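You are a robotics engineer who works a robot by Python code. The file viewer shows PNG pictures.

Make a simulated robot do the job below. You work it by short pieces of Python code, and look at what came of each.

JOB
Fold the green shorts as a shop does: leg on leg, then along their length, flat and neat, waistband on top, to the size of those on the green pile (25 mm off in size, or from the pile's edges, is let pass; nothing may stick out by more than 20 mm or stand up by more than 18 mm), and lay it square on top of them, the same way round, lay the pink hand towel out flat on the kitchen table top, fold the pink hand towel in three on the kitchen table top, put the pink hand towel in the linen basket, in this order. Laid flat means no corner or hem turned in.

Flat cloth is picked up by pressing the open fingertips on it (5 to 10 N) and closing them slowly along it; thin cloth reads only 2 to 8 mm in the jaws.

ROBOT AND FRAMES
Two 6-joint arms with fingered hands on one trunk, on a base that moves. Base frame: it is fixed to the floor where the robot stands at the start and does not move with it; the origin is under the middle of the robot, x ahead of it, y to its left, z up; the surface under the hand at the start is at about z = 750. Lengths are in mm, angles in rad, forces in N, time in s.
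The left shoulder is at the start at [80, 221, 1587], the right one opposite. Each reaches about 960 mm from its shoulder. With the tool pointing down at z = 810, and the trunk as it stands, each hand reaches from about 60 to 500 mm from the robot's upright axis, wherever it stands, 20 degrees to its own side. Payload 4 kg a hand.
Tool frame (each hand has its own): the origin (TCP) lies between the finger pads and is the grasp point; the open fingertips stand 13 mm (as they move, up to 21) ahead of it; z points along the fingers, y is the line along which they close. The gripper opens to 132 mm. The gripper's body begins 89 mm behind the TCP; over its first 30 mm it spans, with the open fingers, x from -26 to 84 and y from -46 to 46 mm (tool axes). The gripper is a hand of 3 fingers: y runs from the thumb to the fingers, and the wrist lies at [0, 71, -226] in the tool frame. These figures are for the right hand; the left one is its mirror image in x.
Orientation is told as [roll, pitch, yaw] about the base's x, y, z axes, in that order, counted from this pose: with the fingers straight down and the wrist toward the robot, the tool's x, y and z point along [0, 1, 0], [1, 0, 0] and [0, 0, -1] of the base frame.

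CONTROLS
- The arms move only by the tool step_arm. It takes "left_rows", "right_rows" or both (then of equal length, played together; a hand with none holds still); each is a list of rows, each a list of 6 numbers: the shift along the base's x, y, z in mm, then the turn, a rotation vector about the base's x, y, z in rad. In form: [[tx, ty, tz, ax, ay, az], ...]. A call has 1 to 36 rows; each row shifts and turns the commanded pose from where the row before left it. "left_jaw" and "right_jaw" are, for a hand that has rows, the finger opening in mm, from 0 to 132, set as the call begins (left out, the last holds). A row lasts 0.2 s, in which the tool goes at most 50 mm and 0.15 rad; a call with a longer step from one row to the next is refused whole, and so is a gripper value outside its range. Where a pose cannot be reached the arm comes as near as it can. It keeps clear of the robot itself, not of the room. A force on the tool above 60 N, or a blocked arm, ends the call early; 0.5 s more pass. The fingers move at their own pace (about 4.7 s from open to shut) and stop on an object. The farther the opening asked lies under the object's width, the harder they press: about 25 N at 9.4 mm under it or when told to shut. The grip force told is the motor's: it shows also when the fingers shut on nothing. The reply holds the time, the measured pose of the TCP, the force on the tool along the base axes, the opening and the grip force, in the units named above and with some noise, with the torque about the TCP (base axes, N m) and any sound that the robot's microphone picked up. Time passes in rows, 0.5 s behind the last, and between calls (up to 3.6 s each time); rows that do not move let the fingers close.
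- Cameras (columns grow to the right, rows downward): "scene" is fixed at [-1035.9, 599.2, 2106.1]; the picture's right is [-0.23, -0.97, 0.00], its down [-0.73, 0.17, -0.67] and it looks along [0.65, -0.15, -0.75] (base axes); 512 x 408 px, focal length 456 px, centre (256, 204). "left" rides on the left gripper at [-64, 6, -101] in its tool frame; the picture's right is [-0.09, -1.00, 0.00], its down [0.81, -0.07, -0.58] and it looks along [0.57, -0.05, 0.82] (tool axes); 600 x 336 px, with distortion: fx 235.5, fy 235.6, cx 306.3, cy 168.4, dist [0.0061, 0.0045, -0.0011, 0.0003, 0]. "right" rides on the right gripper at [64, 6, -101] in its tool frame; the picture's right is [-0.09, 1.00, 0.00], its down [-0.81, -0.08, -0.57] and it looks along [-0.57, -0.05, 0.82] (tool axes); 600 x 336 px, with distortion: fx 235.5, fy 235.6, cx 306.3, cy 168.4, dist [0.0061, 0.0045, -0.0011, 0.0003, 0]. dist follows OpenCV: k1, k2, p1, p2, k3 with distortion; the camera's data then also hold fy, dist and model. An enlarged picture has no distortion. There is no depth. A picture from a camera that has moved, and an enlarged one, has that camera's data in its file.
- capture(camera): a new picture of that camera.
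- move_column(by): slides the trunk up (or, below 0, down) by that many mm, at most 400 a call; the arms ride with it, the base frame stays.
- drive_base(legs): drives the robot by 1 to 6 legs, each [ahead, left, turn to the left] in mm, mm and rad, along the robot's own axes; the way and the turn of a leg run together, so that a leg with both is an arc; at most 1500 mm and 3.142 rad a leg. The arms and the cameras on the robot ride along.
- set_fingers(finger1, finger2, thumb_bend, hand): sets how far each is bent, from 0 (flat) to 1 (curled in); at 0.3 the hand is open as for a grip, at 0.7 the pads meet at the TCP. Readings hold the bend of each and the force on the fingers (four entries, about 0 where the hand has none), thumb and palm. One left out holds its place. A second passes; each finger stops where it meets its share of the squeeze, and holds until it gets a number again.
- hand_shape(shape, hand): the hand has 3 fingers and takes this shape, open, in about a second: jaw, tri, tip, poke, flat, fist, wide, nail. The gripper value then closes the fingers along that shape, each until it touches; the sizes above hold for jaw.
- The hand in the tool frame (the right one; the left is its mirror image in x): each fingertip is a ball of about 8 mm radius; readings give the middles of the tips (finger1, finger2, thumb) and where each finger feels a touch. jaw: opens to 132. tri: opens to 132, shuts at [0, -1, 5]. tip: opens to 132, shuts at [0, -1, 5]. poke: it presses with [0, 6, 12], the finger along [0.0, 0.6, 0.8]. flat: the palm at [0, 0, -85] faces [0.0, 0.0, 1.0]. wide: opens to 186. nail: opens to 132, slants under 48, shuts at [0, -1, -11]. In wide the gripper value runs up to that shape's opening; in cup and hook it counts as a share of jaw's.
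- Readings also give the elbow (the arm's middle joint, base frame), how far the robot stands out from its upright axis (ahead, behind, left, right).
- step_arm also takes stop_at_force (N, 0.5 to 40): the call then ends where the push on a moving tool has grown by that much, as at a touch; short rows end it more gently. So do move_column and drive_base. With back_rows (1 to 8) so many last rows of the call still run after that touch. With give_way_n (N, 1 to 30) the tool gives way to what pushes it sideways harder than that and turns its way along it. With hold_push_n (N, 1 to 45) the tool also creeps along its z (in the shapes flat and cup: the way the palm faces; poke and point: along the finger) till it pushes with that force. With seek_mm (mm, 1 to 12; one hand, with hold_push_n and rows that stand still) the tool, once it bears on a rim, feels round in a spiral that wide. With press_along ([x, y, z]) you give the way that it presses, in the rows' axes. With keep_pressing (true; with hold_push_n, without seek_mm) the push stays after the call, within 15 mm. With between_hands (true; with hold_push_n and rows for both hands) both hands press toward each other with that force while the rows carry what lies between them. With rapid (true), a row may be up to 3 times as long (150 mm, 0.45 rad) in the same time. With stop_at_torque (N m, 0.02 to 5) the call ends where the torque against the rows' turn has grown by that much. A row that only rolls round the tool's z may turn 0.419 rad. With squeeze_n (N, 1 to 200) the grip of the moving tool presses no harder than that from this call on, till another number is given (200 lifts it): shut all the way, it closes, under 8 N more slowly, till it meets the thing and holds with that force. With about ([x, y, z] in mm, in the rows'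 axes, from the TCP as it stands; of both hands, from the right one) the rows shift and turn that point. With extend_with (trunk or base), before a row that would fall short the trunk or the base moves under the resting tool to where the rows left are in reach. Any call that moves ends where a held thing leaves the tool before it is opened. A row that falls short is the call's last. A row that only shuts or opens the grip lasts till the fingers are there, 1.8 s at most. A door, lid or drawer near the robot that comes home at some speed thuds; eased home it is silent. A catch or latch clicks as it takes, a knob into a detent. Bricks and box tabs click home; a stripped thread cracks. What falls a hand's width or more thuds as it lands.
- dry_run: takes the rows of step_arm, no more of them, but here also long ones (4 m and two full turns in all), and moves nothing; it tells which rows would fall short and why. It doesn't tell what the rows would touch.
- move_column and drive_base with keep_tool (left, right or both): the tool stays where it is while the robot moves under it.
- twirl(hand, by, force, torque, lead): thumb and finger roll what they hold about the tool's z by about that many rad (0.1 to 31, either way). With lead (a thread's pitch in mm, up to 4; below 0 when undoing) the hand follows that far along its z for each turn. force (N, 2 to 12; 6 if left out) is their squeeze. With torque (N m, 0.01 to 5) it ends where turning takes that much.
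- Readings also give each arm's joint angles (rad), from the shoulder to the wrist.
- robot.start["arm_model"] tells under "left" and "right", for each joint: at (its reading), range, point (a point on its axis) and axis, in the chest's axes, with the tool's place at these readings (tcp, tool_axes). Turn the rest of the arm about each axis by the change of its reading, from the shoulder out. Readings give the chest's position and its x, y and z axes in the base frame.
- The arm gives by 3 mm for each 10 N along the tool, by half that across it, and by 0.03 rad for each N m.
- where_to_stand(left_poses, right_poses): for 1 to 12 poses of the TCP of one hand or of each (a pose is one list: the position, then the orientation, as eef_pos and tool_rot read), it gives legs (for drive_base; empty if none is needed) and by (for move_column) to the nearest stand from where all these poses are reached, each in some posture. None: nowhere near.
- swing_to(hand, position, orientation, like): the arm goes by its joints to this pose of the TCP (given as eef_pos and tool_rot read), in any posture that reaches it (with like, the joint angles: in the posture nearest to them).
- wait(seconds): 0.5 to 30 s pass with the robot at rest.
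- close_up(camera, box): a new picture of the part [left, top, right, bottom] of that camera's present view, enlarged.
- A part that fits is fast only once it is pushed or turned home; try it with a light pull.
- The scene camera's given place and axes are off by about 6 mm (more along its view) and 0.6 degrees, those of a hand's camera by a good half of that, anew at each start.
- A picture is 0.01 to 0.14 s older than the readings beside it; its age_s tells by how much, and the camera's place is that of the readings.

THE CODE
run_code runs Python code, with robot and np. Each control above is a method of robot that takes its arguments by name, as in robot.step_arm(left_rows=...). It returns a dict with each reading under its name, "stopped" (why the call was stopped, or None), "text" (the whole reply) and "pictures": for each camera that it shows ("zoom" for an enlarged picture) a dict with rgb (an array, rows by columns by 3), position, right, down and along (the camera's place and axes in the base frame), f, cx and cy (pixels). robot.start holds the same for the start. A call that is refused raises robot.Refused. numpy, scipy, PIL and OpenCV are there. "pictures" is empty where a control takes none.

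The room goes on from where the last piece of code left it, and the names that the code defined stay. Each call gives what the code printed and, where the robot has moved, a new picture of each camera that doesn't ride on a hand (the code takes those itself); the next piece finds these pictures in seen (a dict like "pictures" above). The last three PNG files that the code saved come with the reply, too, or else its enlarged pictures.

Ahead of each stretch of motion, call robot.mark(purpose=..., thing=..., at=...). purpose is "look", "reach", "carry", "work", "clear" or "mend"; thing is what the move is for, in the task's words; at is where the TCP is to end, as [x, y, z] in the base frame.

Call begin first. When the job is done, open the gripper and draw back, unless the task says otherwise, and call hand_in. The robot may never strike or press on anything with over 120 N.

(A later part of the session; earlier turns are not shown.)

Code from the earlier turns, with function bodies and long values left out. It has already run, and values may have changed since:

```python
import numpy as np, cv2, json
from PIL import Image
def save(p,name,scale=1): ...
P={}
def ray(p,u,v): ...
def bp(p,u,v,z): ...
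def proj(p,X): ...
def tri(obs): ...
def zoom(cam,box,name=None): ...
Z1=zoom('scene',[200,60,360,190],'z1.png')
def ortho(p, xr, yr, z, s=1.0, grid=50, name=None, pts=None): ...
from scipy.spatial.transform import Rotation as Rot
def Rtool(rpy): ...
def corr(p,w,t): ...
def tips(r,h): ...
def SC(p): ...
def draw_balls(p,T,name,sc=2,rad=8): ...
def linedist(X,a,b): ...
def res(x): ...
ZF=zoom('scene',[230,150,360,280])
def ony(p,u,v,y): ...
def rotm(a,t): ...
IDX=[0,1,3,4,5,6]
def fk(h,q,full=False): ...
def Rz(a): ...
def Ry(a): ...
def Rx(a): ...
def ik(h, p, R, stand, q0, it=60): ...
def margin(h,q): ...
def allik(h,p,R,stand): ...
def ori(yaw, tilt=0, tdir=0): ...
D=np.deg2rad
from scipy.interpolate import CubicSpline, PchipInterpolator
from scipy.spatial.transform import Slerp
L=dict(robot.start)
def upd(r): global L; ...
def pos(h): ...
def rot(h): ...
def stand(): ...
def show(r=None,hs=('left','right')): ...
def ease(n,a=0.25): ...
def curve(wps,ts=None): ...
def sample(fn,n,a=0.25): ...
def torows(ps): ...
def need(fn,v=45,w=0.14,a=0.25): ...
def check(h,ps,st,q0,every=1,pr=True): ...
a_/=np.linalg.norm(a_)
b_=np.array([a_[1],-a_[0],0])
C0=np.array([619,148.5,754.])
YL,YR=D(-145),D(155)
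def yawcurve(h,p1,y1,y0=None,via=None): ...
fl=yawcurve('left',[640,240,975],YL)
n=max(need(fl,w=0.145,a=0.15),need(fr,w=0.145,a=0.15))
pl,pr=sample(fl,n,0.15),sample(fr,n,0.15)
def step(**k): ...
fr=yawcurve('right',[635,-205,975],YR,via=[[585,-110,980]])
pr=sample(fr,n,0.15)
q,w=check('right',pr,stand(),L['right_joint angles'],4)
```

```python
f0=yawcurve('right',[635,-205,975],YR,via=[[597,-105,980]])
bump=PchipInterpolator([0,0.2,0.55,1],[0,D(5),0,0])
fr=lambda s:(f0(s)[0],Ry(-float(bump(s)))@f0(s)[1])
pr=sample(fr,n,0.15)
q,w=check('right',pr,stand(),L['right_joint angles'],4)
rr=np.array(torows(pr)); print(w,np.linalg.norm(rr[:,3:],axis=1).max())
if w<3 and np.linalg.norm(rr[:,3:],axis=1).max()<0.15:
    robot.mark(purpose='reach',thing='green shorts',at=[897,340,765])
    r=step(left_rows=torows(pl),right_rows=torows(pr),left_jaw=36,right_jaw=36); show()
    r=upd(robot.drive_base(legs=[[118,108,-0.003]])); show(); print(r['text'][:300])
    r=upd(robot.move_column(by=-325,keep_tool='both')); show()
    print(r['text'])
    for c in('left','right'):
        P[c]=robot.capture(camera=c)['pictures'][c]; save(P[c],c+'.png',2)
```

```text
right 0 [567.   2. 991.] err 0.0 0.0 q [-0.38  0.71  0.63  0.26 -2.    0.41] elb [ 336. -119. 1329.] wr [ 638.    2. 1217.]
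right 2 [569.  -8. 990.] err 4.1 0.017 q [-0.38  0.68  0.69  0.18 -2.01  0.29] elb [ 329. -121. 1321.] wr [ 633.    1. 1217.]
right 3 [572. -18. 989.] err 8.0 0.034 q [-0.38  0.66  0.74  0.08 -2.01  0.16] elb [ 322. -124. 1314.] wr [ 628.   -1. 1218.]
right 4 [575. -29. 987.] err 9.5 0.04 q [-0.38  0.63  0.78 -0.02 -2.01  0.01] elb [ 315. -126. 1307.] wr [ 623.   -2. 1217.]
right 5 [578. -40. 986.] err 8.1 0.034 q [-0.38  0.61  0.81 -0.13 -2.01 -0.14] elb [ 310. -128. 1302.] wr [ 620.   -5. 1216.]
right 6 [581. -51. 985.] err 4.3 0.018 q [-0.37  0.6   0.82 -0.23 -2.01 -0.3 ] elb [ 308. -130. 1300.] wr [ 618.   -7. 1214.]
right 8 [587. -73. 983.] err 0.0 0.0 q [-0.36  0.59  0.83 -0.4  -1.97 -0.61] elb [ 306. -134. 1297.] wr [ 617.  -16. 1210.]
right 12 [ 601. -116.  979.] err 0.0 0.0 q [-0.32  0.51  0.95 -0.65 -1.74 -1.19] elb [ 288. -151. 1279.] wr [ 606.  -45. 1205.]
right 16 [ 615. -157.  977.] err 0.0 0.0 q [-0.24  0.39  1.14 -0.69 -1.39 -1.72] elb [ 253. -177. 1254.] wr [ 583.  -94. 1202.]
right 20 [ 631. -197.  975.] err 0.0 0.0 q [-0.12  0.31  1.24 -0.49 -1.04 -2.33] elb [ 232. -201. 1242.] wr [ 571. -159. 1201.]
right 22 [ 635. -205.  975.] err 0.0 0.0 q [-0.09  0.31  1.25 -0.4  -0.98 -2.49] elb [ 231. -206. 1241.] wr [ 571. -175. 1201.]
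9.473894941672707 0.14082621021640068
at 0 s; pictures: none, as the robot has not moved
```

```python
f0=yawcurve('right',[635,-205,965],YR,via=[[608,-105,968]])
bump=PchipInterpolator([0,0.17,0.55,1],[0,D(8),0,0])
fr=lambda s:(f0(s)[0],Ry(-float(bump(s)))@f0(s)[1])
fl=yawcurve('left',[640,240,965],YL); pl=sample(fl,n,0.15)
pr=sample(fr,n,0.15)
q,w=check('right',pr,stand(),L['right_joint angles'],4)
rr=np.array(torows(pr)); print(w,np.linalg.norm(rr[:,3:],axis=1).max())
dr=robot.dry_run(left_rows=torows(pl),right_rows=torows(pr))['text']; print(dr)
if w<6 and 'every row is in reach' in dr and np.linalg.norm(rr[:,3:],axis=1).max()<0.15:
    robot.mark(purpose='reach',thing='green shorts',at=[897,340,765])
    r=step(left_rows=torows(pl),right_rows=torows(pr),left_jaw=36,right_jaw=36); show()
    r=upd(robot.drive_base(legs=[[118,108,-0.003]])); show(); print(r['text'][:300])
    r=upd(robot.move_column(by=-325,keep_tool='both')); show()
    print(r['text'])
    for c in('left','right'):
        P[c]=robot.capture(camera=c)['pictures'][c]; save(P[c],c+'.png',2)
```

```text
right 0 [567.   2. 991.] err 0.0 0.0 q [-0.38  0.71  0.63  0.26 -2.    0.41] elb [ 336. -119. 1329.] wr [ 638.    2. 1217.]
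right 3 [575. -18. 985.] err 2.5 0.011 q [-0.38  0.63  0.78  0.07 -2.01  0.17] elb [ 314. -126. 1306.] wr [ 622.   -1. 1217.]
right 4 [580. -29. 982.] err 0.2 0.001 q [-0.38  0.6   0.83 -0.04 -2.01  0.02] elb [ 307. -128. 1300.] wr [ 616.   -2. 1214.]
right 8 [597. -73. 972.] err 0.0 0.0 q [-0.36  0.62  0.74 -0.4  -1.89 -0.58] elb [ 315. -132. 1305.] wr [ 622.  -16. 1200.]
right 12 [ 611. -116.  967.] err 0.0 0.0 q [-0.31  0.57  0.82 -0.64 -1.68 -1.15] elb [ 304. -147. 1292.] wr [ 617.  -45. 1193.]
right 16 [ 623. -157.  966.] err 0.0 0.0 q [-0.24  0.42  1.06 -0.7  -1.35 -1.69] elb [ 264. -175. 1260.] wr [ 591.  -94. 1191.]
right 20 [ 633. -197.  965.] err 0.0 0.0 q [-0.12  0.32  1.2  -0.5  -1.01 -2.31] elb [ 236. -201. 1244.] wr [ 573. -159. 1191.]
right 22 [ 635. -205.  965.] err 0.0 0.0 q [-0.09  0.31  1.22 -0.41 -0.95 -2.47] elb [ 232. -206. 1242.] wr [ 571. -175. 1191.]
2.535504314547617 0.14337339918336192
right hand would fall short: row 2 (row 2: joint 5 at its end (1 is at the shoulder); short by 4.0 mm and 0.052 rad; another posture of the arm reaches the last pose; with extend_with the robot looks for a place from which the rows are in reach)
left fingertips at the last pose, as now bent (base frame): [[572.0, 206.0, 961.0], [586.0, 187.0, 962.0], [701.0, 282.0, 963.0]]
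right fingertips at the last pose, as now bent (base frame): [[561.0, -186.0, 961.0], [571.0, -164.0, 961.0], [701.0, -238.0, 962.0]]
at 0 s; pictures: scene
```

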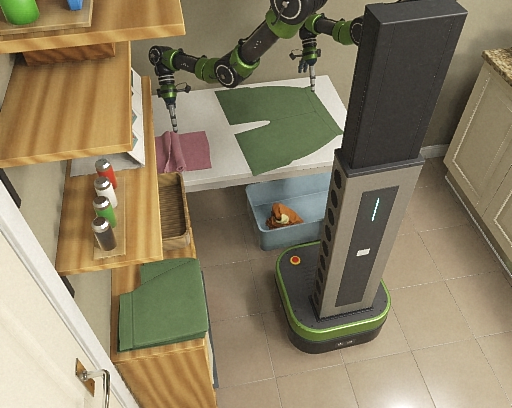

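```python
ok=False
for via,tl_ in (([612,-105,945],0),([615,-105,950],3),([612,-105,940],4),([618,-100,955],0)):
    f0=yawcurve('right',[635,-205,935],YR,via=[via])
    bump=PchipInterpolator([0,0.25,0.6,1],[0,D(tl_),0,0])
    fr=lambda s:(f0(s)[0],Ry(-float(bump(s)))@f0(s)[1])
    fl=yawcurve('left',[640,240,935],YL); pl=sample(fl,n,0.15); pr=sample(fr,n,0.15)
    q,w=check('right',pr,stand(),L['right_joint angles'],pr=False)
    dr=robot.dry_run(left_rows=torows(pl),right_rows=torows(pr))['text']; print(via,tl_,round(w,1),dr[:90])
    if 'every row is in reach' in dr and w<8: ok=True; break
if ok:
    robot.mark(purpose='reach',thing='green shorts',at=[897,340,765])
    r=step(left_rows=torows(pl),right_rows=torows(pr),left_jaw=36,right_jaw=36); show()
    r=upd(robot.drive_base(legs=[[118,108,-0.003]])); show(); print(r['text'][:300])
    r=upd(robot.move_column(by=-325,keep_tool='both')); show()
    print(r['text'])
    for c in('left','right'):
        P[c]=robot.capture(camera=c)['pictures'][c]; save(P[c],c+'.png',2)
```

```text
[612, -105, 945] 0 1020.4 right hand would fall short: row 6 (row 6: the arm is stretched; short by 8.0 mm and 0.07 
[615, -105, 950] 3 0.0 every row is in reach
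left fingertips at the last pose, as now bent (base frame): [[572.0,
t 5.7 stopped None stand [   2.5      0.3      0.003 1586.6  ]
  left [639.7 238.6 937.6] [ 0.003  0.005 -2.531] F [0.9, 0.1, -0.5] w 35.0 g 0.2 q [-0.04  0.35  0.    1.09 -0.52 -0.91 -2.27]
  right [ 634.  -206.   936.2] [0.005 0.003 2.705] F [0.7, -0.4, 0.3] w 35.0 g 0.0 q [-0.09  0.32  0.    1.13 -0.45 -0.87 -2.42]
t 12.9 stopped stopped in leg 1: the robot was blocked (base on something outside, ahead, 0.19 m up); the commanded pose is now the measured one stand [ 115.3   97.5   -0.  1586.6]
  left [752.8 338.1 936.8] [ 0.002 -0.002 -2.532] F [0.5, -0.6, 0.9] w 35.0 g 0.1 q [-0.04  0.35  0.    1.09 -0.52 -0.92 -2.28]
  right [ 746.  -106.7  935.7] [ 0.007 -0.004  2.703] F [0.8, 0.6, 1.3] w 35.0 g 0.1 q [-0.09  0.32  0.    1.13 -0.44 -0.87 -2.43]
clock: 12.9
left_eef_pos: [752.8, 338.1, 936.8]
left_tool_rot: [0.002, -0.002, -2.532]
left_contact_force: [0.5, -0.6, 0.9]
left_torque: [0.07, 0.1, 0.04]
left_gripper_width: 35.0
left_gripper_force: 0.1
left_shape: jaw
left_bend: [0.59, 0.59, 0.59]
left_finger forces: [0.0, 0.0, 0.1, 0.1, 0.1, 0.1]
t 18.2 stopped None stand [ 115.1   97.4   -0.  1262.7]
  left [751.8 337.  938.1] [ 0.     0.    -2.534] F [1.1, -1.3, 0.1] w 35.0 g 0.1 q [-0.04  0.53  0.    1.79 -0.41 -1.72 -2.67]
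  right [ 745.1 -107.6  936.5] [ 0.005 -0.004  2.704] F [0.2, 0.0, 0.4] w 35.0 g 0.0 q [-0.09  0.51  0.    1.83 -0.34 -1.7  -2.77]
clock: 18.2
left_eef_pos: [751.8, 337.0, 938.1]
left_tool_rot: [0.0, 0.0, -2.534]
left_contact_force: [1.1, -1.3, 0.1]
left_torque: [0.2, 0.19, 0.03]
left_gripper_width: 35.0
left_gripper_force: 0.1
left_shape: jaw
left_bend: [0.59, 0.59, 0.59]
left_finger forces: [0.1, 0.0, 0.0, 0.1, 0.1, 0.0]
left_fingertips: [[-11.8, 25.0, 5.0], [12.1, 26.6, 4.9], [0.1, -27.0, 3.1]]
left_joint angles: [-0.045, 0.532, 0.0, 1.794, -0.407, -1.723, -2.674]
left_elbow: [415.0, 310.0, 959.0]
right_eef_pos: [745.1, -107.6, 936.5]
right_tool_rot: [0.005, -0.004, 2.704]
right_contact_force: [0.2, 0.0, 0.4]
right_torque: [0.01, 0.04, 0.02]
right_gripper_width: 35.0
right_gripper_force: 0.0
right_shape: jaw
right_bend: [0.59, 0.59, 0.59]
right_finger forces: [0.0, 0.0, 0.0, 0.1, 0.0, 0.0]
right_fingertips: [[11.8, 26.5, 5.0], [-12.3, 26.8, 4.8], [-0.5, -27.2, 4.0]]
right_joint angles: [-0.093, 0.511, 0.0, 1.827, -0.335, -1.705, -2.77]
right_elbow: [407.0, -102.0, 954.0]
trunk travel left (down, up): [-514.0, 326.0]
robot x, y, heading: [115.1, 97.4, -0.0]
stands out: [700.0, 290.0, 310.0, 300.0]
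chest position: [116.0, 99.9, 1262.7]
chest axes: [[1.0, -0.0022, -0.0033], [0.0022, 1.0, -0.0001], [0.0033, 0.0001, 1.0]]
stops so far: 1
at 18 s; pictures: scene, left.png, right.png
```

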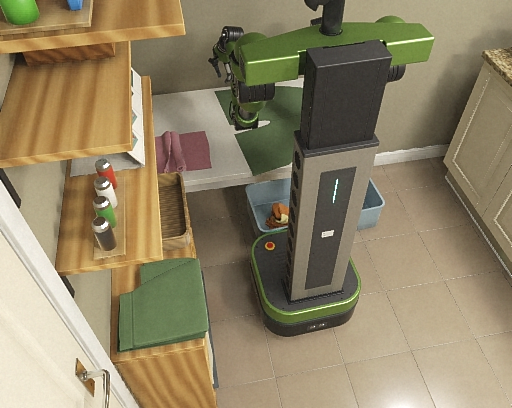

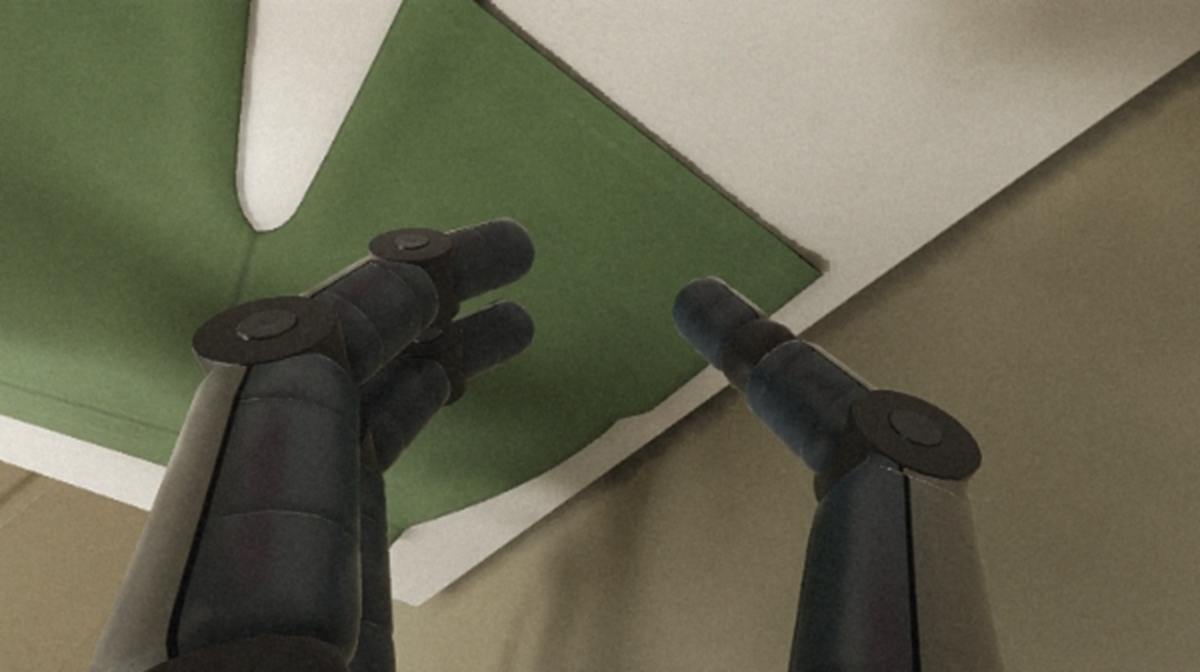

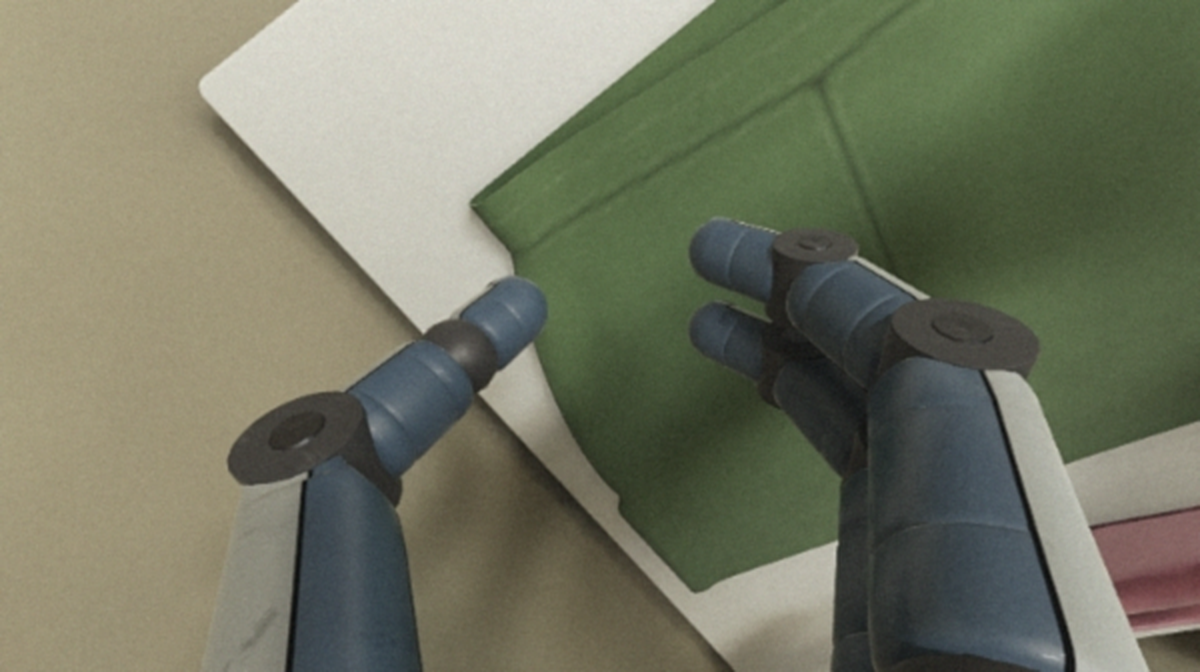

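```python
ZF2=zoom('scene',[230,150,360,280])
both=np.hstack([ZF['rgb'],ZF2['rgb']]); Image.fromarray(both.astype(np.uint8)).save('a.png')
def intool(h,p,u,v,xt):
    o,d=ray(p,u,v); R=rot(h); o=R.T@(o-pos(h)); d=R.T@d; return o+d*(xt-o[0])/d[0]
for n_,(u,v,xt) in dict(tip=(517,308,0),dip=(460,355,0),pip=(297,432,11),pipout=(232,465,11),f1tip=(722,252,12),f1dip=(814,243,22),f1pip=(962,325,24),f1pipout=(1038,345,24)).items():
    print(n_,intool('right',P['right'],u/2,v/2,xt).round())
print('hem corner L',bp(P['left'],411,136,755).round(),'crotch L',bp(P['left'],128,115,755).round(),'table back L',bp(P['left'],450,131,752).round(),bp(P['left'],580,40,752).round())
print('wb corner R',bp(P['right'],235.5,102,758).round(),'seam R',bp(P['right'],410.5,40,755).round(),'notch',bp(P['right'],256,128,758).round(),'hem R',bp(P['right'],347,296,755).round(), 'table corner',bp(P['right'],98,42,752).round())
print('tri hem',tri([(P['left'],411,136),(P['right'],347,296)]), tri([(P['left'],411,136),(SC(Z1),51,98)]))
print('tri wb',tri([(P['right'],410.5,40),(SC(Z1),366,162)]))
ortho(P['left'],(600,1050),(100,500),755,2,name='b.png');ortho(P['right'],(600,1050),(-280,120),755,2,name='c.png')
```

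```text
tip [  0. -25.   7.]
dip [  0. -36. -12.]
pip [ 11. -51. -46.]
pipout [ 11. -58. -52.]
f1tip [12. 28.  6.]
f1dip [ 22.  42. -14.]
f1pip [ 24.  50. -47.]
f1pipout [ 24.  56. -53.]
hem corner L [912. 365. 755.] crotch L [614. 151. 755.] table back L [948. 402. 752.] [955. 546. 752.]
wb corner R [ 835. -122.  758.] seam R [633. -79. 755.] notch [834. -82. 758.] hem R [913. 370. 755.] table corner [ 921. -244.  752.]
tri hem (array([911.032288  , 364.978414  , 757.28834408]), [0.4, 0.4]) (array([906.13351489, 365.11510255, 763.43602606]), [0.3, 0.3])
tri wb (array([634.43401261, -78.18491764, 757.27164002]), [1.7, 1.7])
at 18 s; pictures: a.png, b.png, c.png
```

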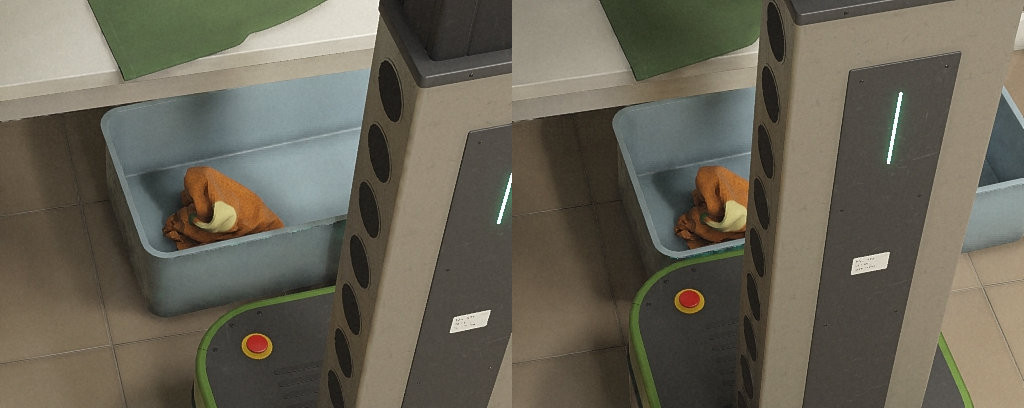

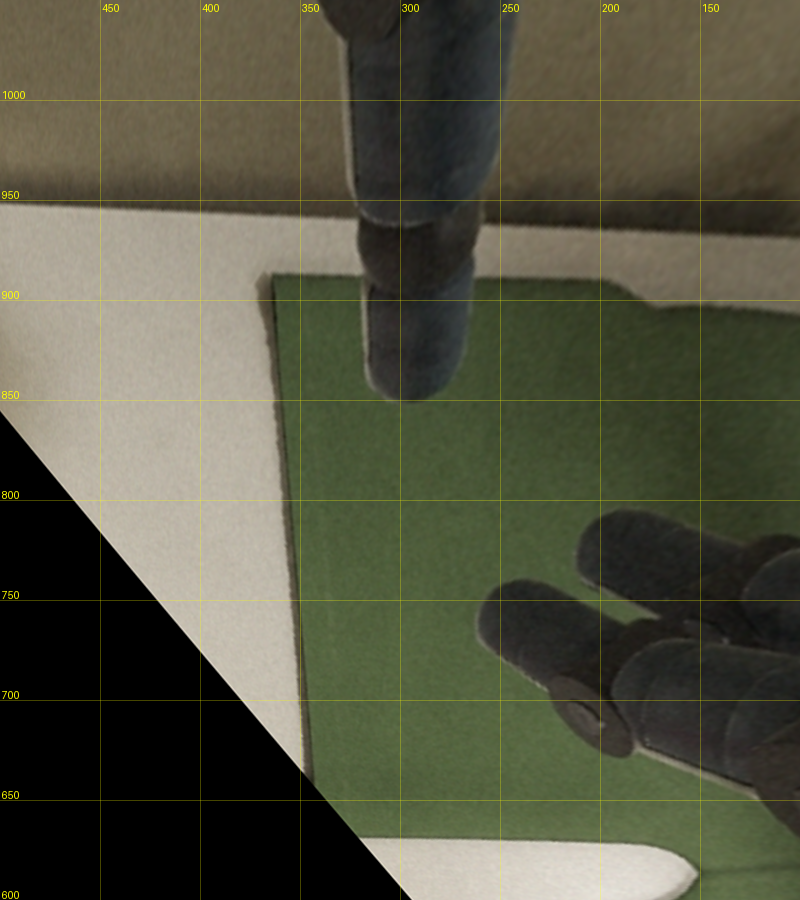

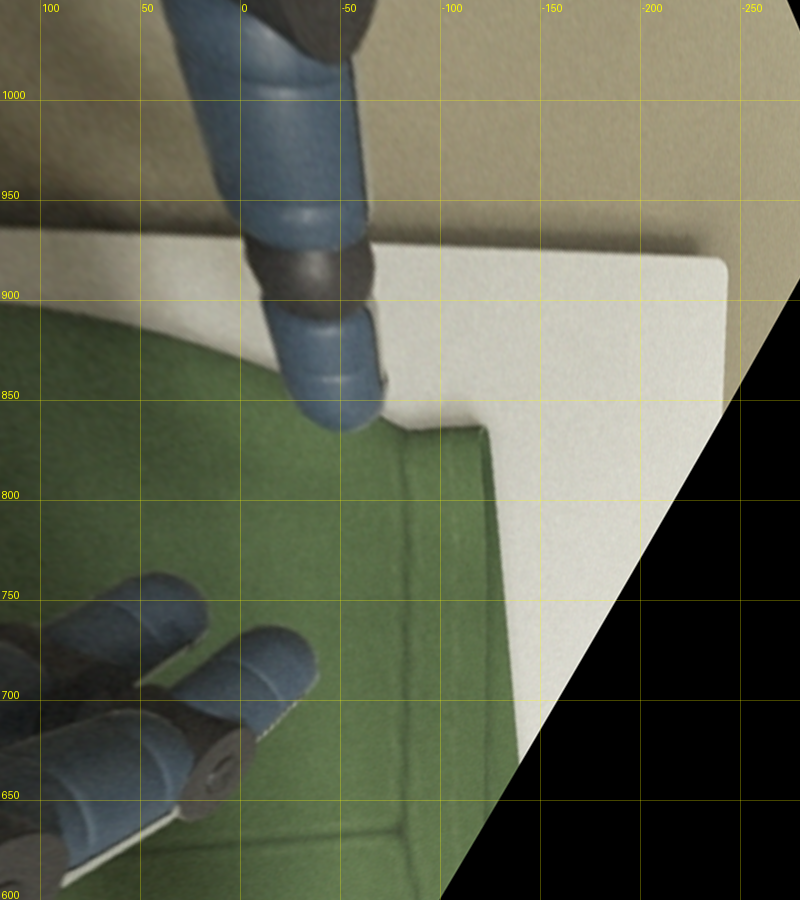

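```python
def go(tl=None,tr=None,v=45,w=0.14,a=0.25,nmin=1,dry=False,**k):
    fs={}
    for h,t in(('left',tl),('right',tr)):
        if t is None: continue
        fs[h]=t if callable(t) else curve([(pos(h),rot(h))]+[(np.array(p,float),R) for p,R in t])
    n=max([need(f,v,w,a) for f in fs.values()]+[nmin])
    rows={h+'_rows':torows(sample(f,n,a)) for h,f in fs.items()}
    dr=robot.dry_run(**{k_:v_ for k_,v_ in rows.items()})['text'] if n<=36 else 'too long %d'%n
    if dry or 'every row is in reach' not in dr:
        print('n',n,dr)
        if not dry: raise RuntimeError('not in reach')
        return {h:sample(f,n,a) for h,f in fs.items()}
    return step(**rows,**k)
def still(n): return [[0.]*6 for _ in range(n)]
def cams(*cs,sc=2):
    for c in cs or ('left','right'):
        P[c]=robot.capture(camera=c)['pictures'][c]; save(P[c],c+'.png',sc)
GL=np.array([881,339.5,778.]); GR=np.array([801.5,-98.6,778.])
robot.mark(purpose='reach',thing='green shorts',at=[881,340,768])
go([(GL+[-18,0,50],ori(YL)),(GL,ori(YL))],[(GR+[-8,0,50],ori(YR)),(GR,ori(YR))],v=35); show()
r=step(left_rows=still(7),right_rows=still(7),hold_push_n=7); show(); print(r['text'])
cams()
```

```text
t 20.3 stopped None stand [ 115.1   97.4   -0.  1262.8]
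  left [880.6 340.  777. ] [ 0.    -0.002 -2.532] F [0.1, 0.2, -0.2] w 35.0 g 0.1 q [-0.03  0.75  0.    0.91 -0.44 -1.1  -2.41]
  right [801.  -98.4 777.9] [-0.002 -0.002  2.704] F [0.5, 0.2, 0.4] w 35.0 g 0.0 q [-0.1   0.48  0.    1.38 -0.35 -1.24 -2.6 ]
t 21.9 stopped None stand [ 115.1   97.4   -0.  1263. ]
  left [880.7 339.4 766.1] [ 0.002 -0.002 -2.532] F [-0.5, -0.3, 6.5] w 35.4 g 0.0 q [-0.03  0.76  0.    0.86 -0.45 -1.07 -2.39]
  right [801.1 -98.4 767. ] [-0.002  0.     2.704] F [-0.8, -0.5, 4.3] w 35.0 g 0.1 q [-0.1   0.47  0.    1.35 -0.36 -1.21 -2.59]
clock: 21.9
left_eef_pos: [880.7, 339.4, 766.1]
left_tool_rot: [0.002, -0.002, -2.532]
left_contact_force: [-0.5, -0.3, 6.5]
left_mean force: [-0.09, -0.29, 2.4]
left_torque: [0.03, 0.07, 0.01]
left_gripper_width: 35.4
left_gripper_force: 0.0
left_shape: jaw
left_bend: [0.59, 0.59, 0.59]
left_finger forces: [0.0, 0.0, 0.0, 0.0, 0.0, 0.0]
left_fingertips: [[-11.8, 25.0, 5.0], [12.1, 26.6, 4.9], [0.1, -27.0, 3.1]]
left_joint angles: [-0.031, 0.756, 0.0, 0.86, -0.454, -1.068, -2.389]
left_elbow: [477.0, 311.0, 1016.0]
right_eef_pos: [801.1, -98.4, 767.0]
right_tool_rot: [-0.002, 0.0, 2.704]
right_contact_force: [-0.8, -0.5, 4.3]
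right_mean force: [0.5, 0.06, 1.34]
right_torque: [-0.01, 0.05, 0.02]
right_gripper_width: 35.0
right_gripper_force: 0.1
right_shape: jaw
right_bend: [0.59, 0.59, 0.59]
right_finger forces: [0.1, 0.1, 0.0, 0.1, 0.0, 0.0]
right_fingertips: [[11.8, 26.5, 5.0], [-12.3, 26.8, 4.8], [-0.5, -27.2, 4.0]]
right_joint angles: [-0.098, 0.473, 0.0, 1.347, -0.356, -1.213, -2.587]
right_elbow: [395.0, -102.0, 947.0]
left joints allow a turn about the tool's z of: [0.349, -0.524]
right joints allow a turn about the tool's z of: [2.094, -0.349]
trunk travel left (down, up): [-514.0, 326.0]
robot x, y, heading: [115.1, 97.4, -0.0]
stands out: [830.0, 290.0, 320.0, 300.0]
chest position: [115.0, 99.7, 1263.0]
chest axes: [[1.0, -0.0022, -0.0024], [0.0022, 1.0, 0.0], [0.0024, 0.0, 1.0]]
stops so far: 1
at 22 s; pictures: scene, left.png, right.png
```

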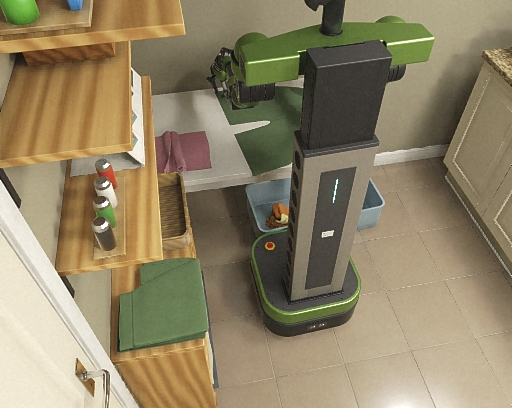

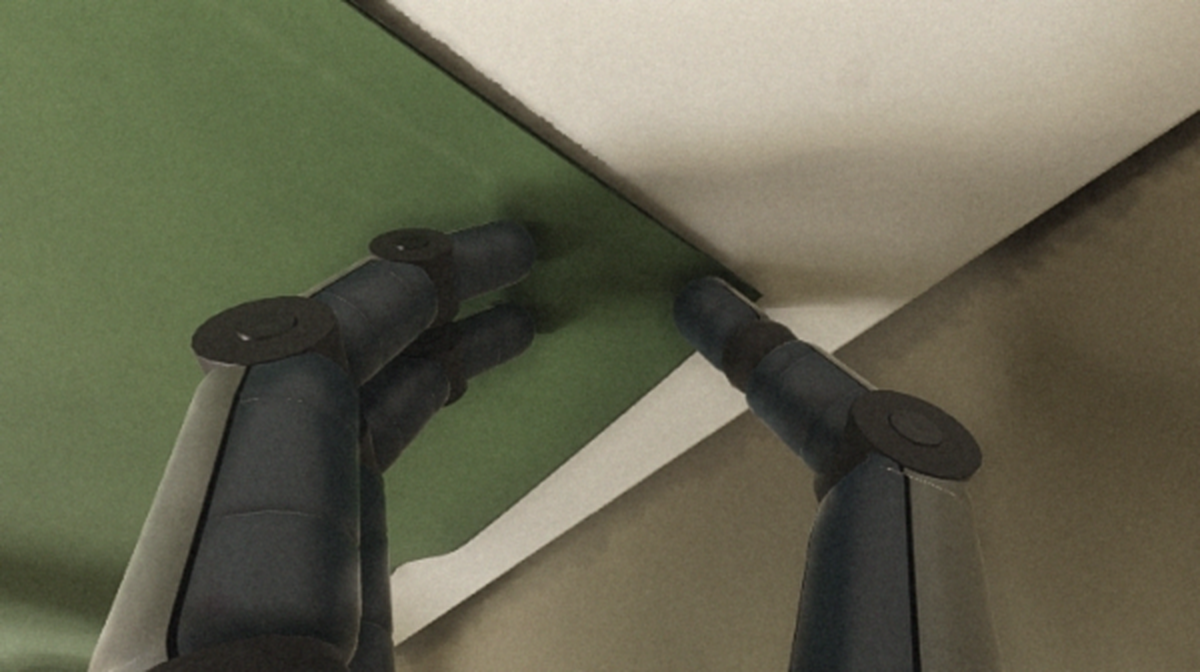

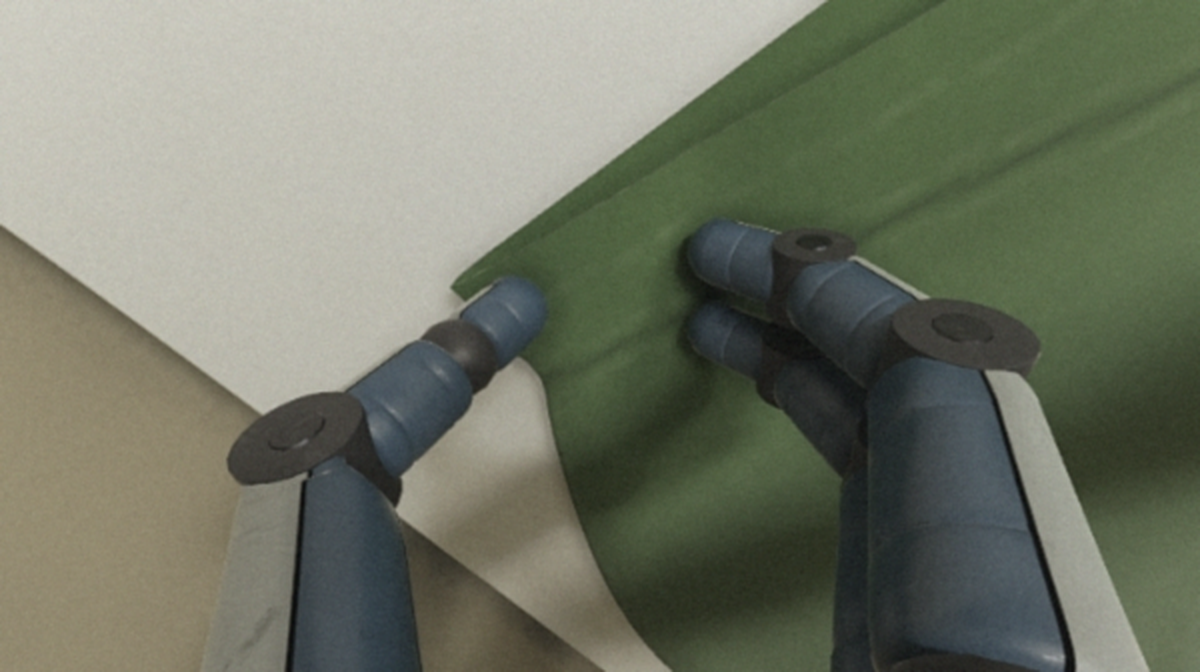

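```python
def pinchrows(h,shift,n=10,tilt=0.0,nm=6):
    R=rot(h); y=R[:,1].copy(); y[2]=0; y/=np.linalg.norm(y); rows=[]
    axis=np.cross(y,[0,0,1.])  # positive turn lifts the fingers' side
    for i in range(n):
        t=y*shift/nm if i<nm else np.zeros(3)
        w=axis*tilt if i==0 else np.zeros(3)
        rows.append(list(map(float,np.r_[t,w])))
    return rows
robot.mark(purpose='reach',thing='green shorts',at=[870,332,766])
r=step(left_rows=pinchrows('left',13,tilt=0.02),right_rows=pinchrows('right',13,tilt=0.012),left_jaw=0,right_jaw=0,hold_push_n=8); show(); 
print(L['left_fingertips'],L['right_fingertips'],L['left_finger forces'],L['right_finger forces'])
cams()
```

```text
t 24.5 stopped None stand [ 115.1   97.4   -0.  1262.8]
  left [870.3 331.9 765.8] [ 0.004 -0.017 -2.534] F [0.1, -1.7, 6.8] w 1.4 g 25.0 q [-0.04  0.73  0.    0.92 -0.44 -1.11 -2.4 ]
  right [789.6 -92.5 766.6] [-0.002 -0.009  2.705] F [-0.5, 2.0, 7.6] w 0.7 g 24.8 q [-0.11  0.45  0.    1.39 -0.35 -1.24 -2.58]
[[-11.9, 9.1, 4.5], [12.5, 6.6, 4.8], [-0.2, -9.9, 3.9]] [[12.0, 9.3, 5.0], [-12.3, 9.1, 5.5], [0.2, -7.8, 2.2]] [0.1, 0.0, 0.0, 0.0, 0.0, 0.0] [0.0, 0.1, 0.0, 0.0, 0.1, 0.1]
at 25 s; pictures: scene, left.png, right.png
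```

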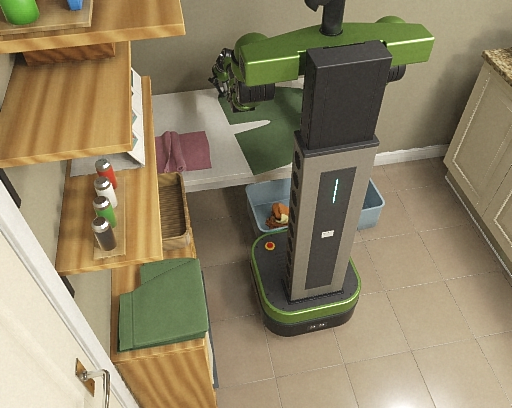

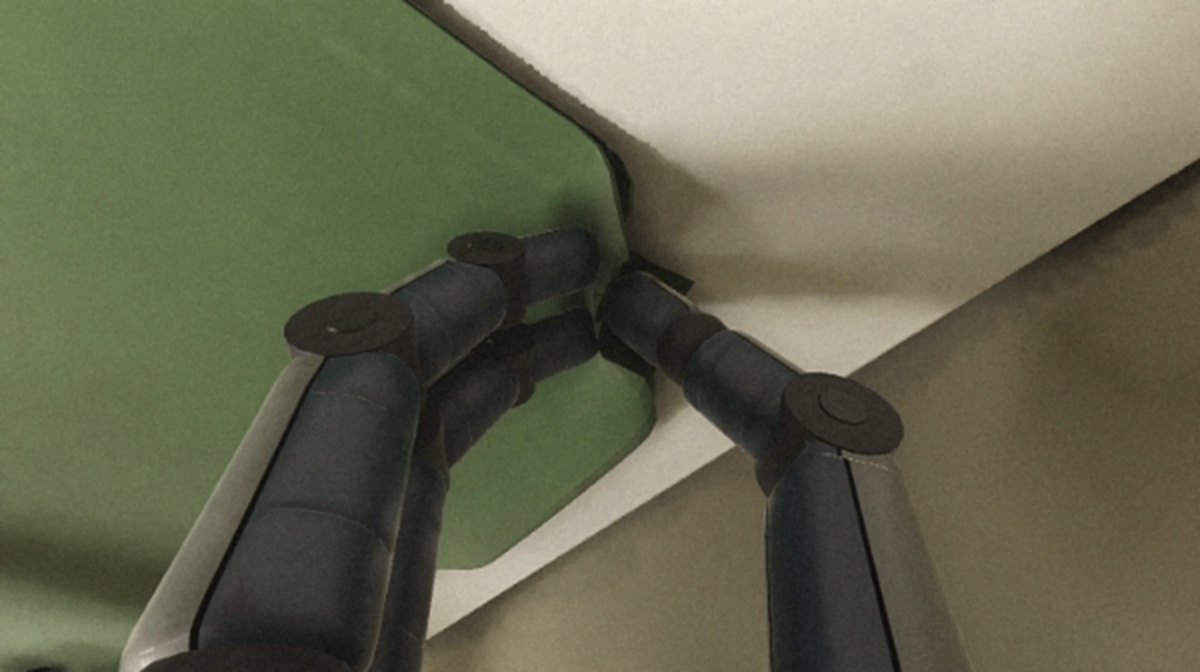

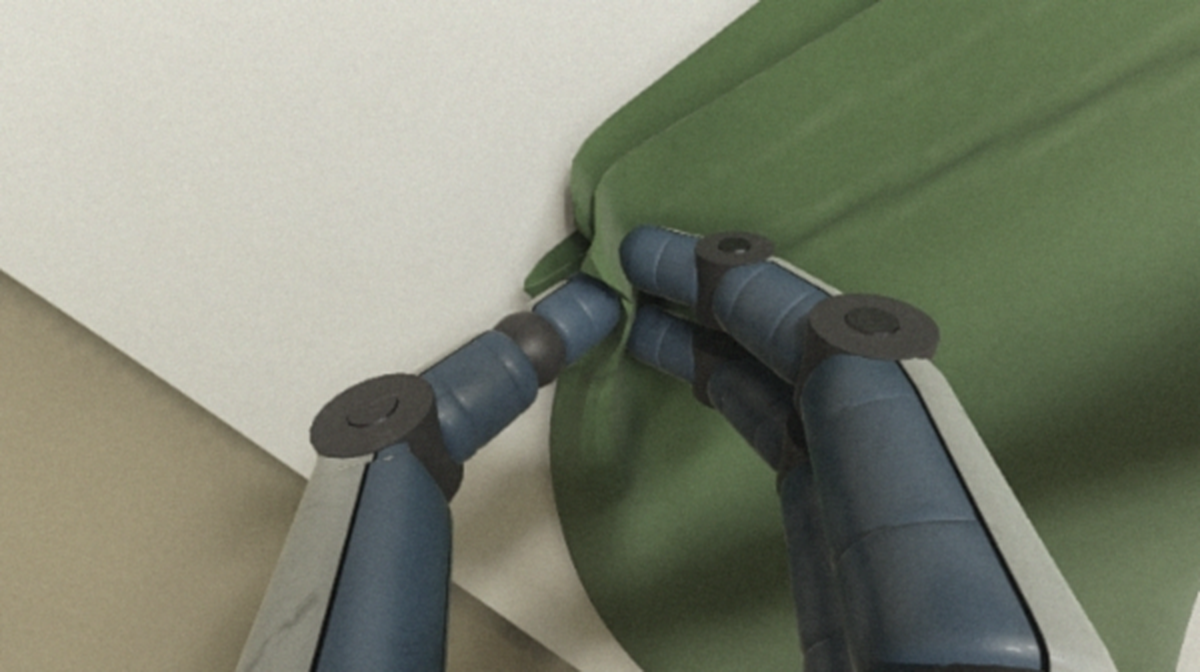

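```python
C0=np.array([614,151,754.]); a_=np.array([-0.087,0.9962,0]); b_=np.array([0.9962,0.087,0]); z_=np.array([0,0,1.])
G0={h:(pos(h),rot(h)) for h in('left','right')}
AB={h:((G0[h][0]-C0)@a_,(G0[h][0]-C0)@b_) for h in G0}; print(AB)
def foldpose(h,th,yend,tilt,bend=None,zend=776,shrink=14):
    a,b=AB[h]; bend=bend or b+3
    s=th/np.pi; r=b+(bend-b)*s
    p=C0+a_*a+b_*r*np.cos(th)+z_*((r-shrink)*np.sin(th)); p[2]+=(766-754)*(1-s)+(zend-754)*s
    y0=YL if h=='left' else YR
    y=y0+(yend-y0)*s**1.5
    return p,ori(y,tilt*s,y+np.pi)
for sx in(-35,-130):
  for yl,yr in((-180,185),(-195,205)):
    print('stand',sx,yl,yr)
    for h,ye in(('left',yl),('right',yr)):
        ths=np.linspace(0,np.pi,13); ps=[foldpose(h,t,D(ye),D(45)) for t in ths]
        st=[(115 if t<1.5 else sx,97,0,1262) for t in ths]
        check(h,ps,st,L[h+'_joint angles'],6)
```

```text
{'left': (np.float64(157.91447999999997), np.float64(271.06435999999997)), 'right': (np.float64(-257.8519), np.float64(153.74822000000003))}
stand -35 -180 185
left 0 [870. 332. 766.] err 0.0 0.0 q [-0.04  0.72  0.91 -0.45 -1.1  -2.39] elb [ 469.  306. 1007.] wr [812. 291. 992.]
left 6 [ 600.  308. 1030.] err 0.0 0.0 q [-0.16  0.47  2.09 -0.49 -1.54 -2.85] elb [244. 286. 946.] wr [ 460.  250. 1211.]
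left 9 [408. 292. 957.] err 35.7 0.082 q [-0.34 -0.31  2.57 -0.58 -1.17 -2.72] elb [-29. 344. 894.] wr [ 242.  247. 1082.]
left 10 [364. 288. 904.] err 20.8 0.042 q [-0.42 -0.62  2.57 -0.78 -0.85 -2.43] elb [-126.  394.  934.] wr [ 176.  258. 1026.]
left 12 [327. 284. 776.] err 0.0 0.0 q [-0.43 -0.82  2.23 -1.72 -0.43 -1.36] elb [-184.  421.  980.] wr [118. 284. 886.]
right 0 [790. -92. 766.] err 0.0 0.0 q [-0.11  0.44  1.38 -0.37 -1.23 -2.58] elb [ 387. -101.  940.] wr [725. -63. 992.]
right 6 [ 636. -106.  912.] err 0.0 0.0 q [-0.12  0.32  1.89 -0.36 -1.18 -2.82] elb [ 196. -105.  918.] wr [ 490.  -68. 1094.]
right 11 [ 486. -119.  812.] err 17.7 0.191 q [-0.   -0.37  2.16  0.05 -0.37 -3.  ] elb [ -58. -124.  899.] wr [ 284. -123.  937.]
right 12 [ 480. -120.  776.] err 76.6 0.824 q [ 0.11 -0.4   2.11  0.69 -0.3  -3.  ] elb [ -66. -111.  901.] wr [ 276. -150.  913.]
stand -35 -195 205
left 0 [870. 332. 766.] err 0.0 0.0 q [-0.04  0.72  0.91 -0.45 -1.1  -2.39] elb [ 469.  306. 1007.] wr [812. 291. 992.]
left 6 [ 600.  308. 1030.] err 0.0 0.0 q [-0.13  0.46  2.11 -0.38 -1.53 -2.91] elb [241. 292. 943.] wr [ 455.  263. 1211.]
left 8 [464. 296. 997.] err 4.5 0.011 q [-0.18 -0.    2.57 -0.3  -1.38 -2.97] elb [ 81. 311. 888.] wr [ 295.  272. 1155.]
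left 9 [408. 292. 957.] err 51.7 0.113 q [-0.19 -0.35  2.57 -0.25 -1.06 -2.95] elb [-49. 336. 897.] wr [ 242.  280. 1073.]
left 10 [364. 288. 904.] err 33.1 0.063 q [-0.15 -0.67  2.57 -0.17 -0.62 -2.98] elb [-156.  349.  944.] wr [ 175.  297. 1019.]
left 11 [337. 285. 842.] err 53.4 0.552 q [-0.03 -0.82  2.5   0.41 -0.29 -3.  ] elb [-204.  325.  978.] wr [140. 315. 979.]
left 12 [327. 284. 776.] err 139.8 1.531 q [ 0.75 -0.65  2.32  1.4  -1.03 -3.  ] elb [-99. 185. 940.] wr [152. 419. 938.]
right 0 [790. -92. 766.] err 0.0 0.0 q [-0.11  0.44  1.38 -0.37 -1.23 -2.58] elb [ 387. -101.  940.] wr [725. -63. 992.]
right 6 [ 636. -106.  912.] err 0.0 0.0 q [-0.08  0.31  1.91 -0.21 -1.15 -2.96] elb [ 192. -111.  916.] wr [ 486.  -86. 1094.]
right 7 [ 596. -109.  909.] err 4.3 0.047 q [-0.06  0.16  2.07 -0.11 -1.08 -3.  ] elb [ 141. -118.  898.] wr [ 433. -102. 1080.]
right 8 [ 559. -113.  895.] err 15.1 0.165 q [-0.01  0.01  2.18  0.03 -0.97 -3.  ] elb [  86. -123.  888.] wr [ 385. -119. 1057.]
right 9 [ 527. -115.  874.] err 32.2 0.353 q [ 0.05 -0.13  2.23  0.24 -0.84 -3.  ] elb [  33. -123.  885.] wr [ 346. -140. 1027.]
right 10 [ 502. -118.  845.] err 60.0 0.656 q [ 0.16 -0.23  2.23  0.56 -0.76 -3.  ] elb [  -3. -116.  888.] wr [ 319. -167.  999.]
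right 11 [ 486. -119.  812.] err 93.7 1.025 q [ 0.31 -0.25  2.17  0.95 -0.81 -3.  ] elb [  -8. -107.  889.] wr [ 310. -209.  971.]
right 12 [ 480. -120.  776.] err 121.4 1.329 q [ 0.46 -0.19  2.01  1.26 -0.95 -3.  ] elb [  14. -109.  887.] wr [ 319. -259.  935.]
stand -130 -180 185
left 0 [870. 332. 766.] err 0.0 0.0 q [-0.04  0.72  0.91 -0.45 -1.1  -2.39] elb [ 469.  306. 1007.] wr [812. 291. 992.]
left 6 [ 600.  308. 1030.] err 0.0 0.0 q [-0.13  0.64  1.74 -0.47 -1.39 -2.78] elb [202. 285. 986.] wr [ 460.  250. 1211.]
left 12 [327. 284. 776.] err 0.0 0.0 q [-0.2  -0.57  2.13 -1.17 -0.21 -1.96] elb [-218.  351.  925.] wr [118. 285. 886.]
right 0 [790. -92. 766.] err 0.0 0.0 q [-0.11  0.44  1.38 -0.37 -1.23 -2.58] elb [ 387. -101.  940.] wr [725. -63. 992.]
right 6 [ 636. -106.  912.] err 0.1 0.0 q [-0.1   0.54  1.53 -0.36 -1.04 -2.78] elb [ 173. -100.  961.] wr [ 489.  -68. 1094.]
right 10 [ 502. -118.  845.] err 1.7 0.019 q [-0.04 -0.02  1.98 -0.13 -0.61 -3.  ] elb [ -22. -122.  886.] wr [ 308. -110.  981.]
right 11 [ 486. -119.  812.] err 17.5 0.191 q [-0.   -0.11  1.94  0.05 -0.41 -3.  ] elb [ -56. -124.  885.] wr [ 284. -123.  937.]
right 12 [ 480. -120.  776.] err 59.8 0.645 q [ 0.06 -0.15  1.88  0.51 -0.29 -3.  ] elb [ -69. -122.  885.] wr [ 274. -143.  903.]
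stand -130 -195 205
left 0 [870. 332. 766.] err 0.0 0.0 q [-0.04  0.72  0.91 -0.45 -1.1  -2.39] elb [ 469.  306. 1007.] wr [812. 291. 992.]
left 6 [ 600.  308. 1030.] err 0.0 0.0 q [-0.11  0.63  1.77 -0.37 -1.36 -2.86] elb [199. 291. 983.] wr [ 455.  263. 1211.]
left 10 [364. 288. 904.] err 8.5 0.092 q [-0.09 -0.34  2.45 -0.05 -0.76 -3.  ] elb [-140.  326.  896.] wr [ 171.  298. 1040.]
left 11 [337. 285. 842.] err 43.1 0.465 q [-0.   -0.51  2.36  0.34 -0.46 -3.  ] elb [-200.  318.  916.] wr [139. 318. 975.]
left 12 [327. 284. 776.] err 118.4 1.292 q [ 0.35 -0.47  2.21  1.18 -0.66 -3.  ] elb [-179.  272.  911.] wr [144. 389. 934.]
right 0 [790. -92. 766.] err 0.0 0.0 q [-0.11  0.44  1.38 -0.37 -1.23 -2.58] elb [ 387. -101.  940.] wr [725. -63. 992.]
right 6 [ 636. -106.  912.] err 0.0 0.0 q [-0.07  0.53  1.55 -0.21 -1.01 -2.94] elb [ 170. -108.  958.] wr [ 486.  -86. 1094.]
right 7 [ 596. -109.  909.] err 4.1 0.045 q [-0.05  0.38  1.75 -0.1  -0.98 -3.  ] elb [ 124. -116.  929.] wr [ 433. -102. 1080.]
right 8 [ 559. -113.  895.] err 15.6 0.171 q [-0.01  0.24  1.88  0.03 -0.91 -3.  ] elb [  75. -122.  907.] wr [ 385. -119. 1057.]
right 9 [ 527. -115.  874.] err 31.7 0.347 q [ 0.04  0.11  1.96  0.23 -0.81 -3.  ] elb [  29. -127.  894.] wr [ 346. -140. 1027.]
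right 10 [ 502. -118.  845.] err 55.9 0.612 q [ 0.11  0.02  1.98  0.51 -0.73 -3.  ] elb [  -6. -129.  888.] wr [ 318. -166.  997.]
right 11 [ 486. -119.  812.] err 87.4 0.956 q [ 0.22 -0.01  1.93  0.87 -0.74 -3.  ] elb [ -19. -131.  887.] wr [ 307. -204.  968.]
right 12 [ 480. -120.  776.] err 118.3 1.295 q [ 0.34  0.03  1.78  1.22 -0.84 -3.  ] elb [  -4. -140.  889.] wr [ 317. -255.  934.]
at 25 s; pictures: none, as the robot has not moved
```

```python
def abz(a,b,z): return C0+a_*a+b_*b+z_*(z-754)
def oo(yaw,tilt): return ori(D(yaw),D(tilt),D(yaw)+np.pi)
aL,aR=AB['left'][0],AB['right'][0]
up_l=[(abz(aL,267,800),oo(-145,2)),(abz(aL,225,885),oo(-148,7)),(abz(aL,165,945),oo(-151,11)),(abz(aL,110,972),oo(-154,15))]
up_r=[(abz(aR,152,786),oo(155,1)),(abz(aR,141,822),oo(156,5)),(abz(aR,126,848),oo(157,9)),(abz(aR,110,862),oo(158,12))]
ts=np.array([0,0.15,0.5,0.8,1])
fl=curve([(pos('left'),rot('left'))]+up_l,ts); fr=curve([(pos('right'),rot('right'))]+up_r,ts)
robot.mark(purpose='work',thing='green shorts',at=abz(aL,-274,776).round().tolist())
go(fl,fr,v=26); show(); cams()
```

```text
t 28.0 stopped None stand [ 115.1   97.4   -0.  1262.8]
  left [709.1 318.6 968.9] [ 0.002  0.257 -2.681] F [0.1, -2.7, -0.7] w 1.4 g 25.4 q [-0.14  0.35  0.    2.13 -0.48 -1.61 -2.78]
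  right [745.4 -96.3 858.6] [0.    0.206 2.758] F [-0.9, 1.5, 0.1] w 0.3 g 24.5 q [-0.16  0.28  0.    1.86 -0.43 -1.33 -2.68]
at 28 s; pictures: scene, left.png, right.png
```

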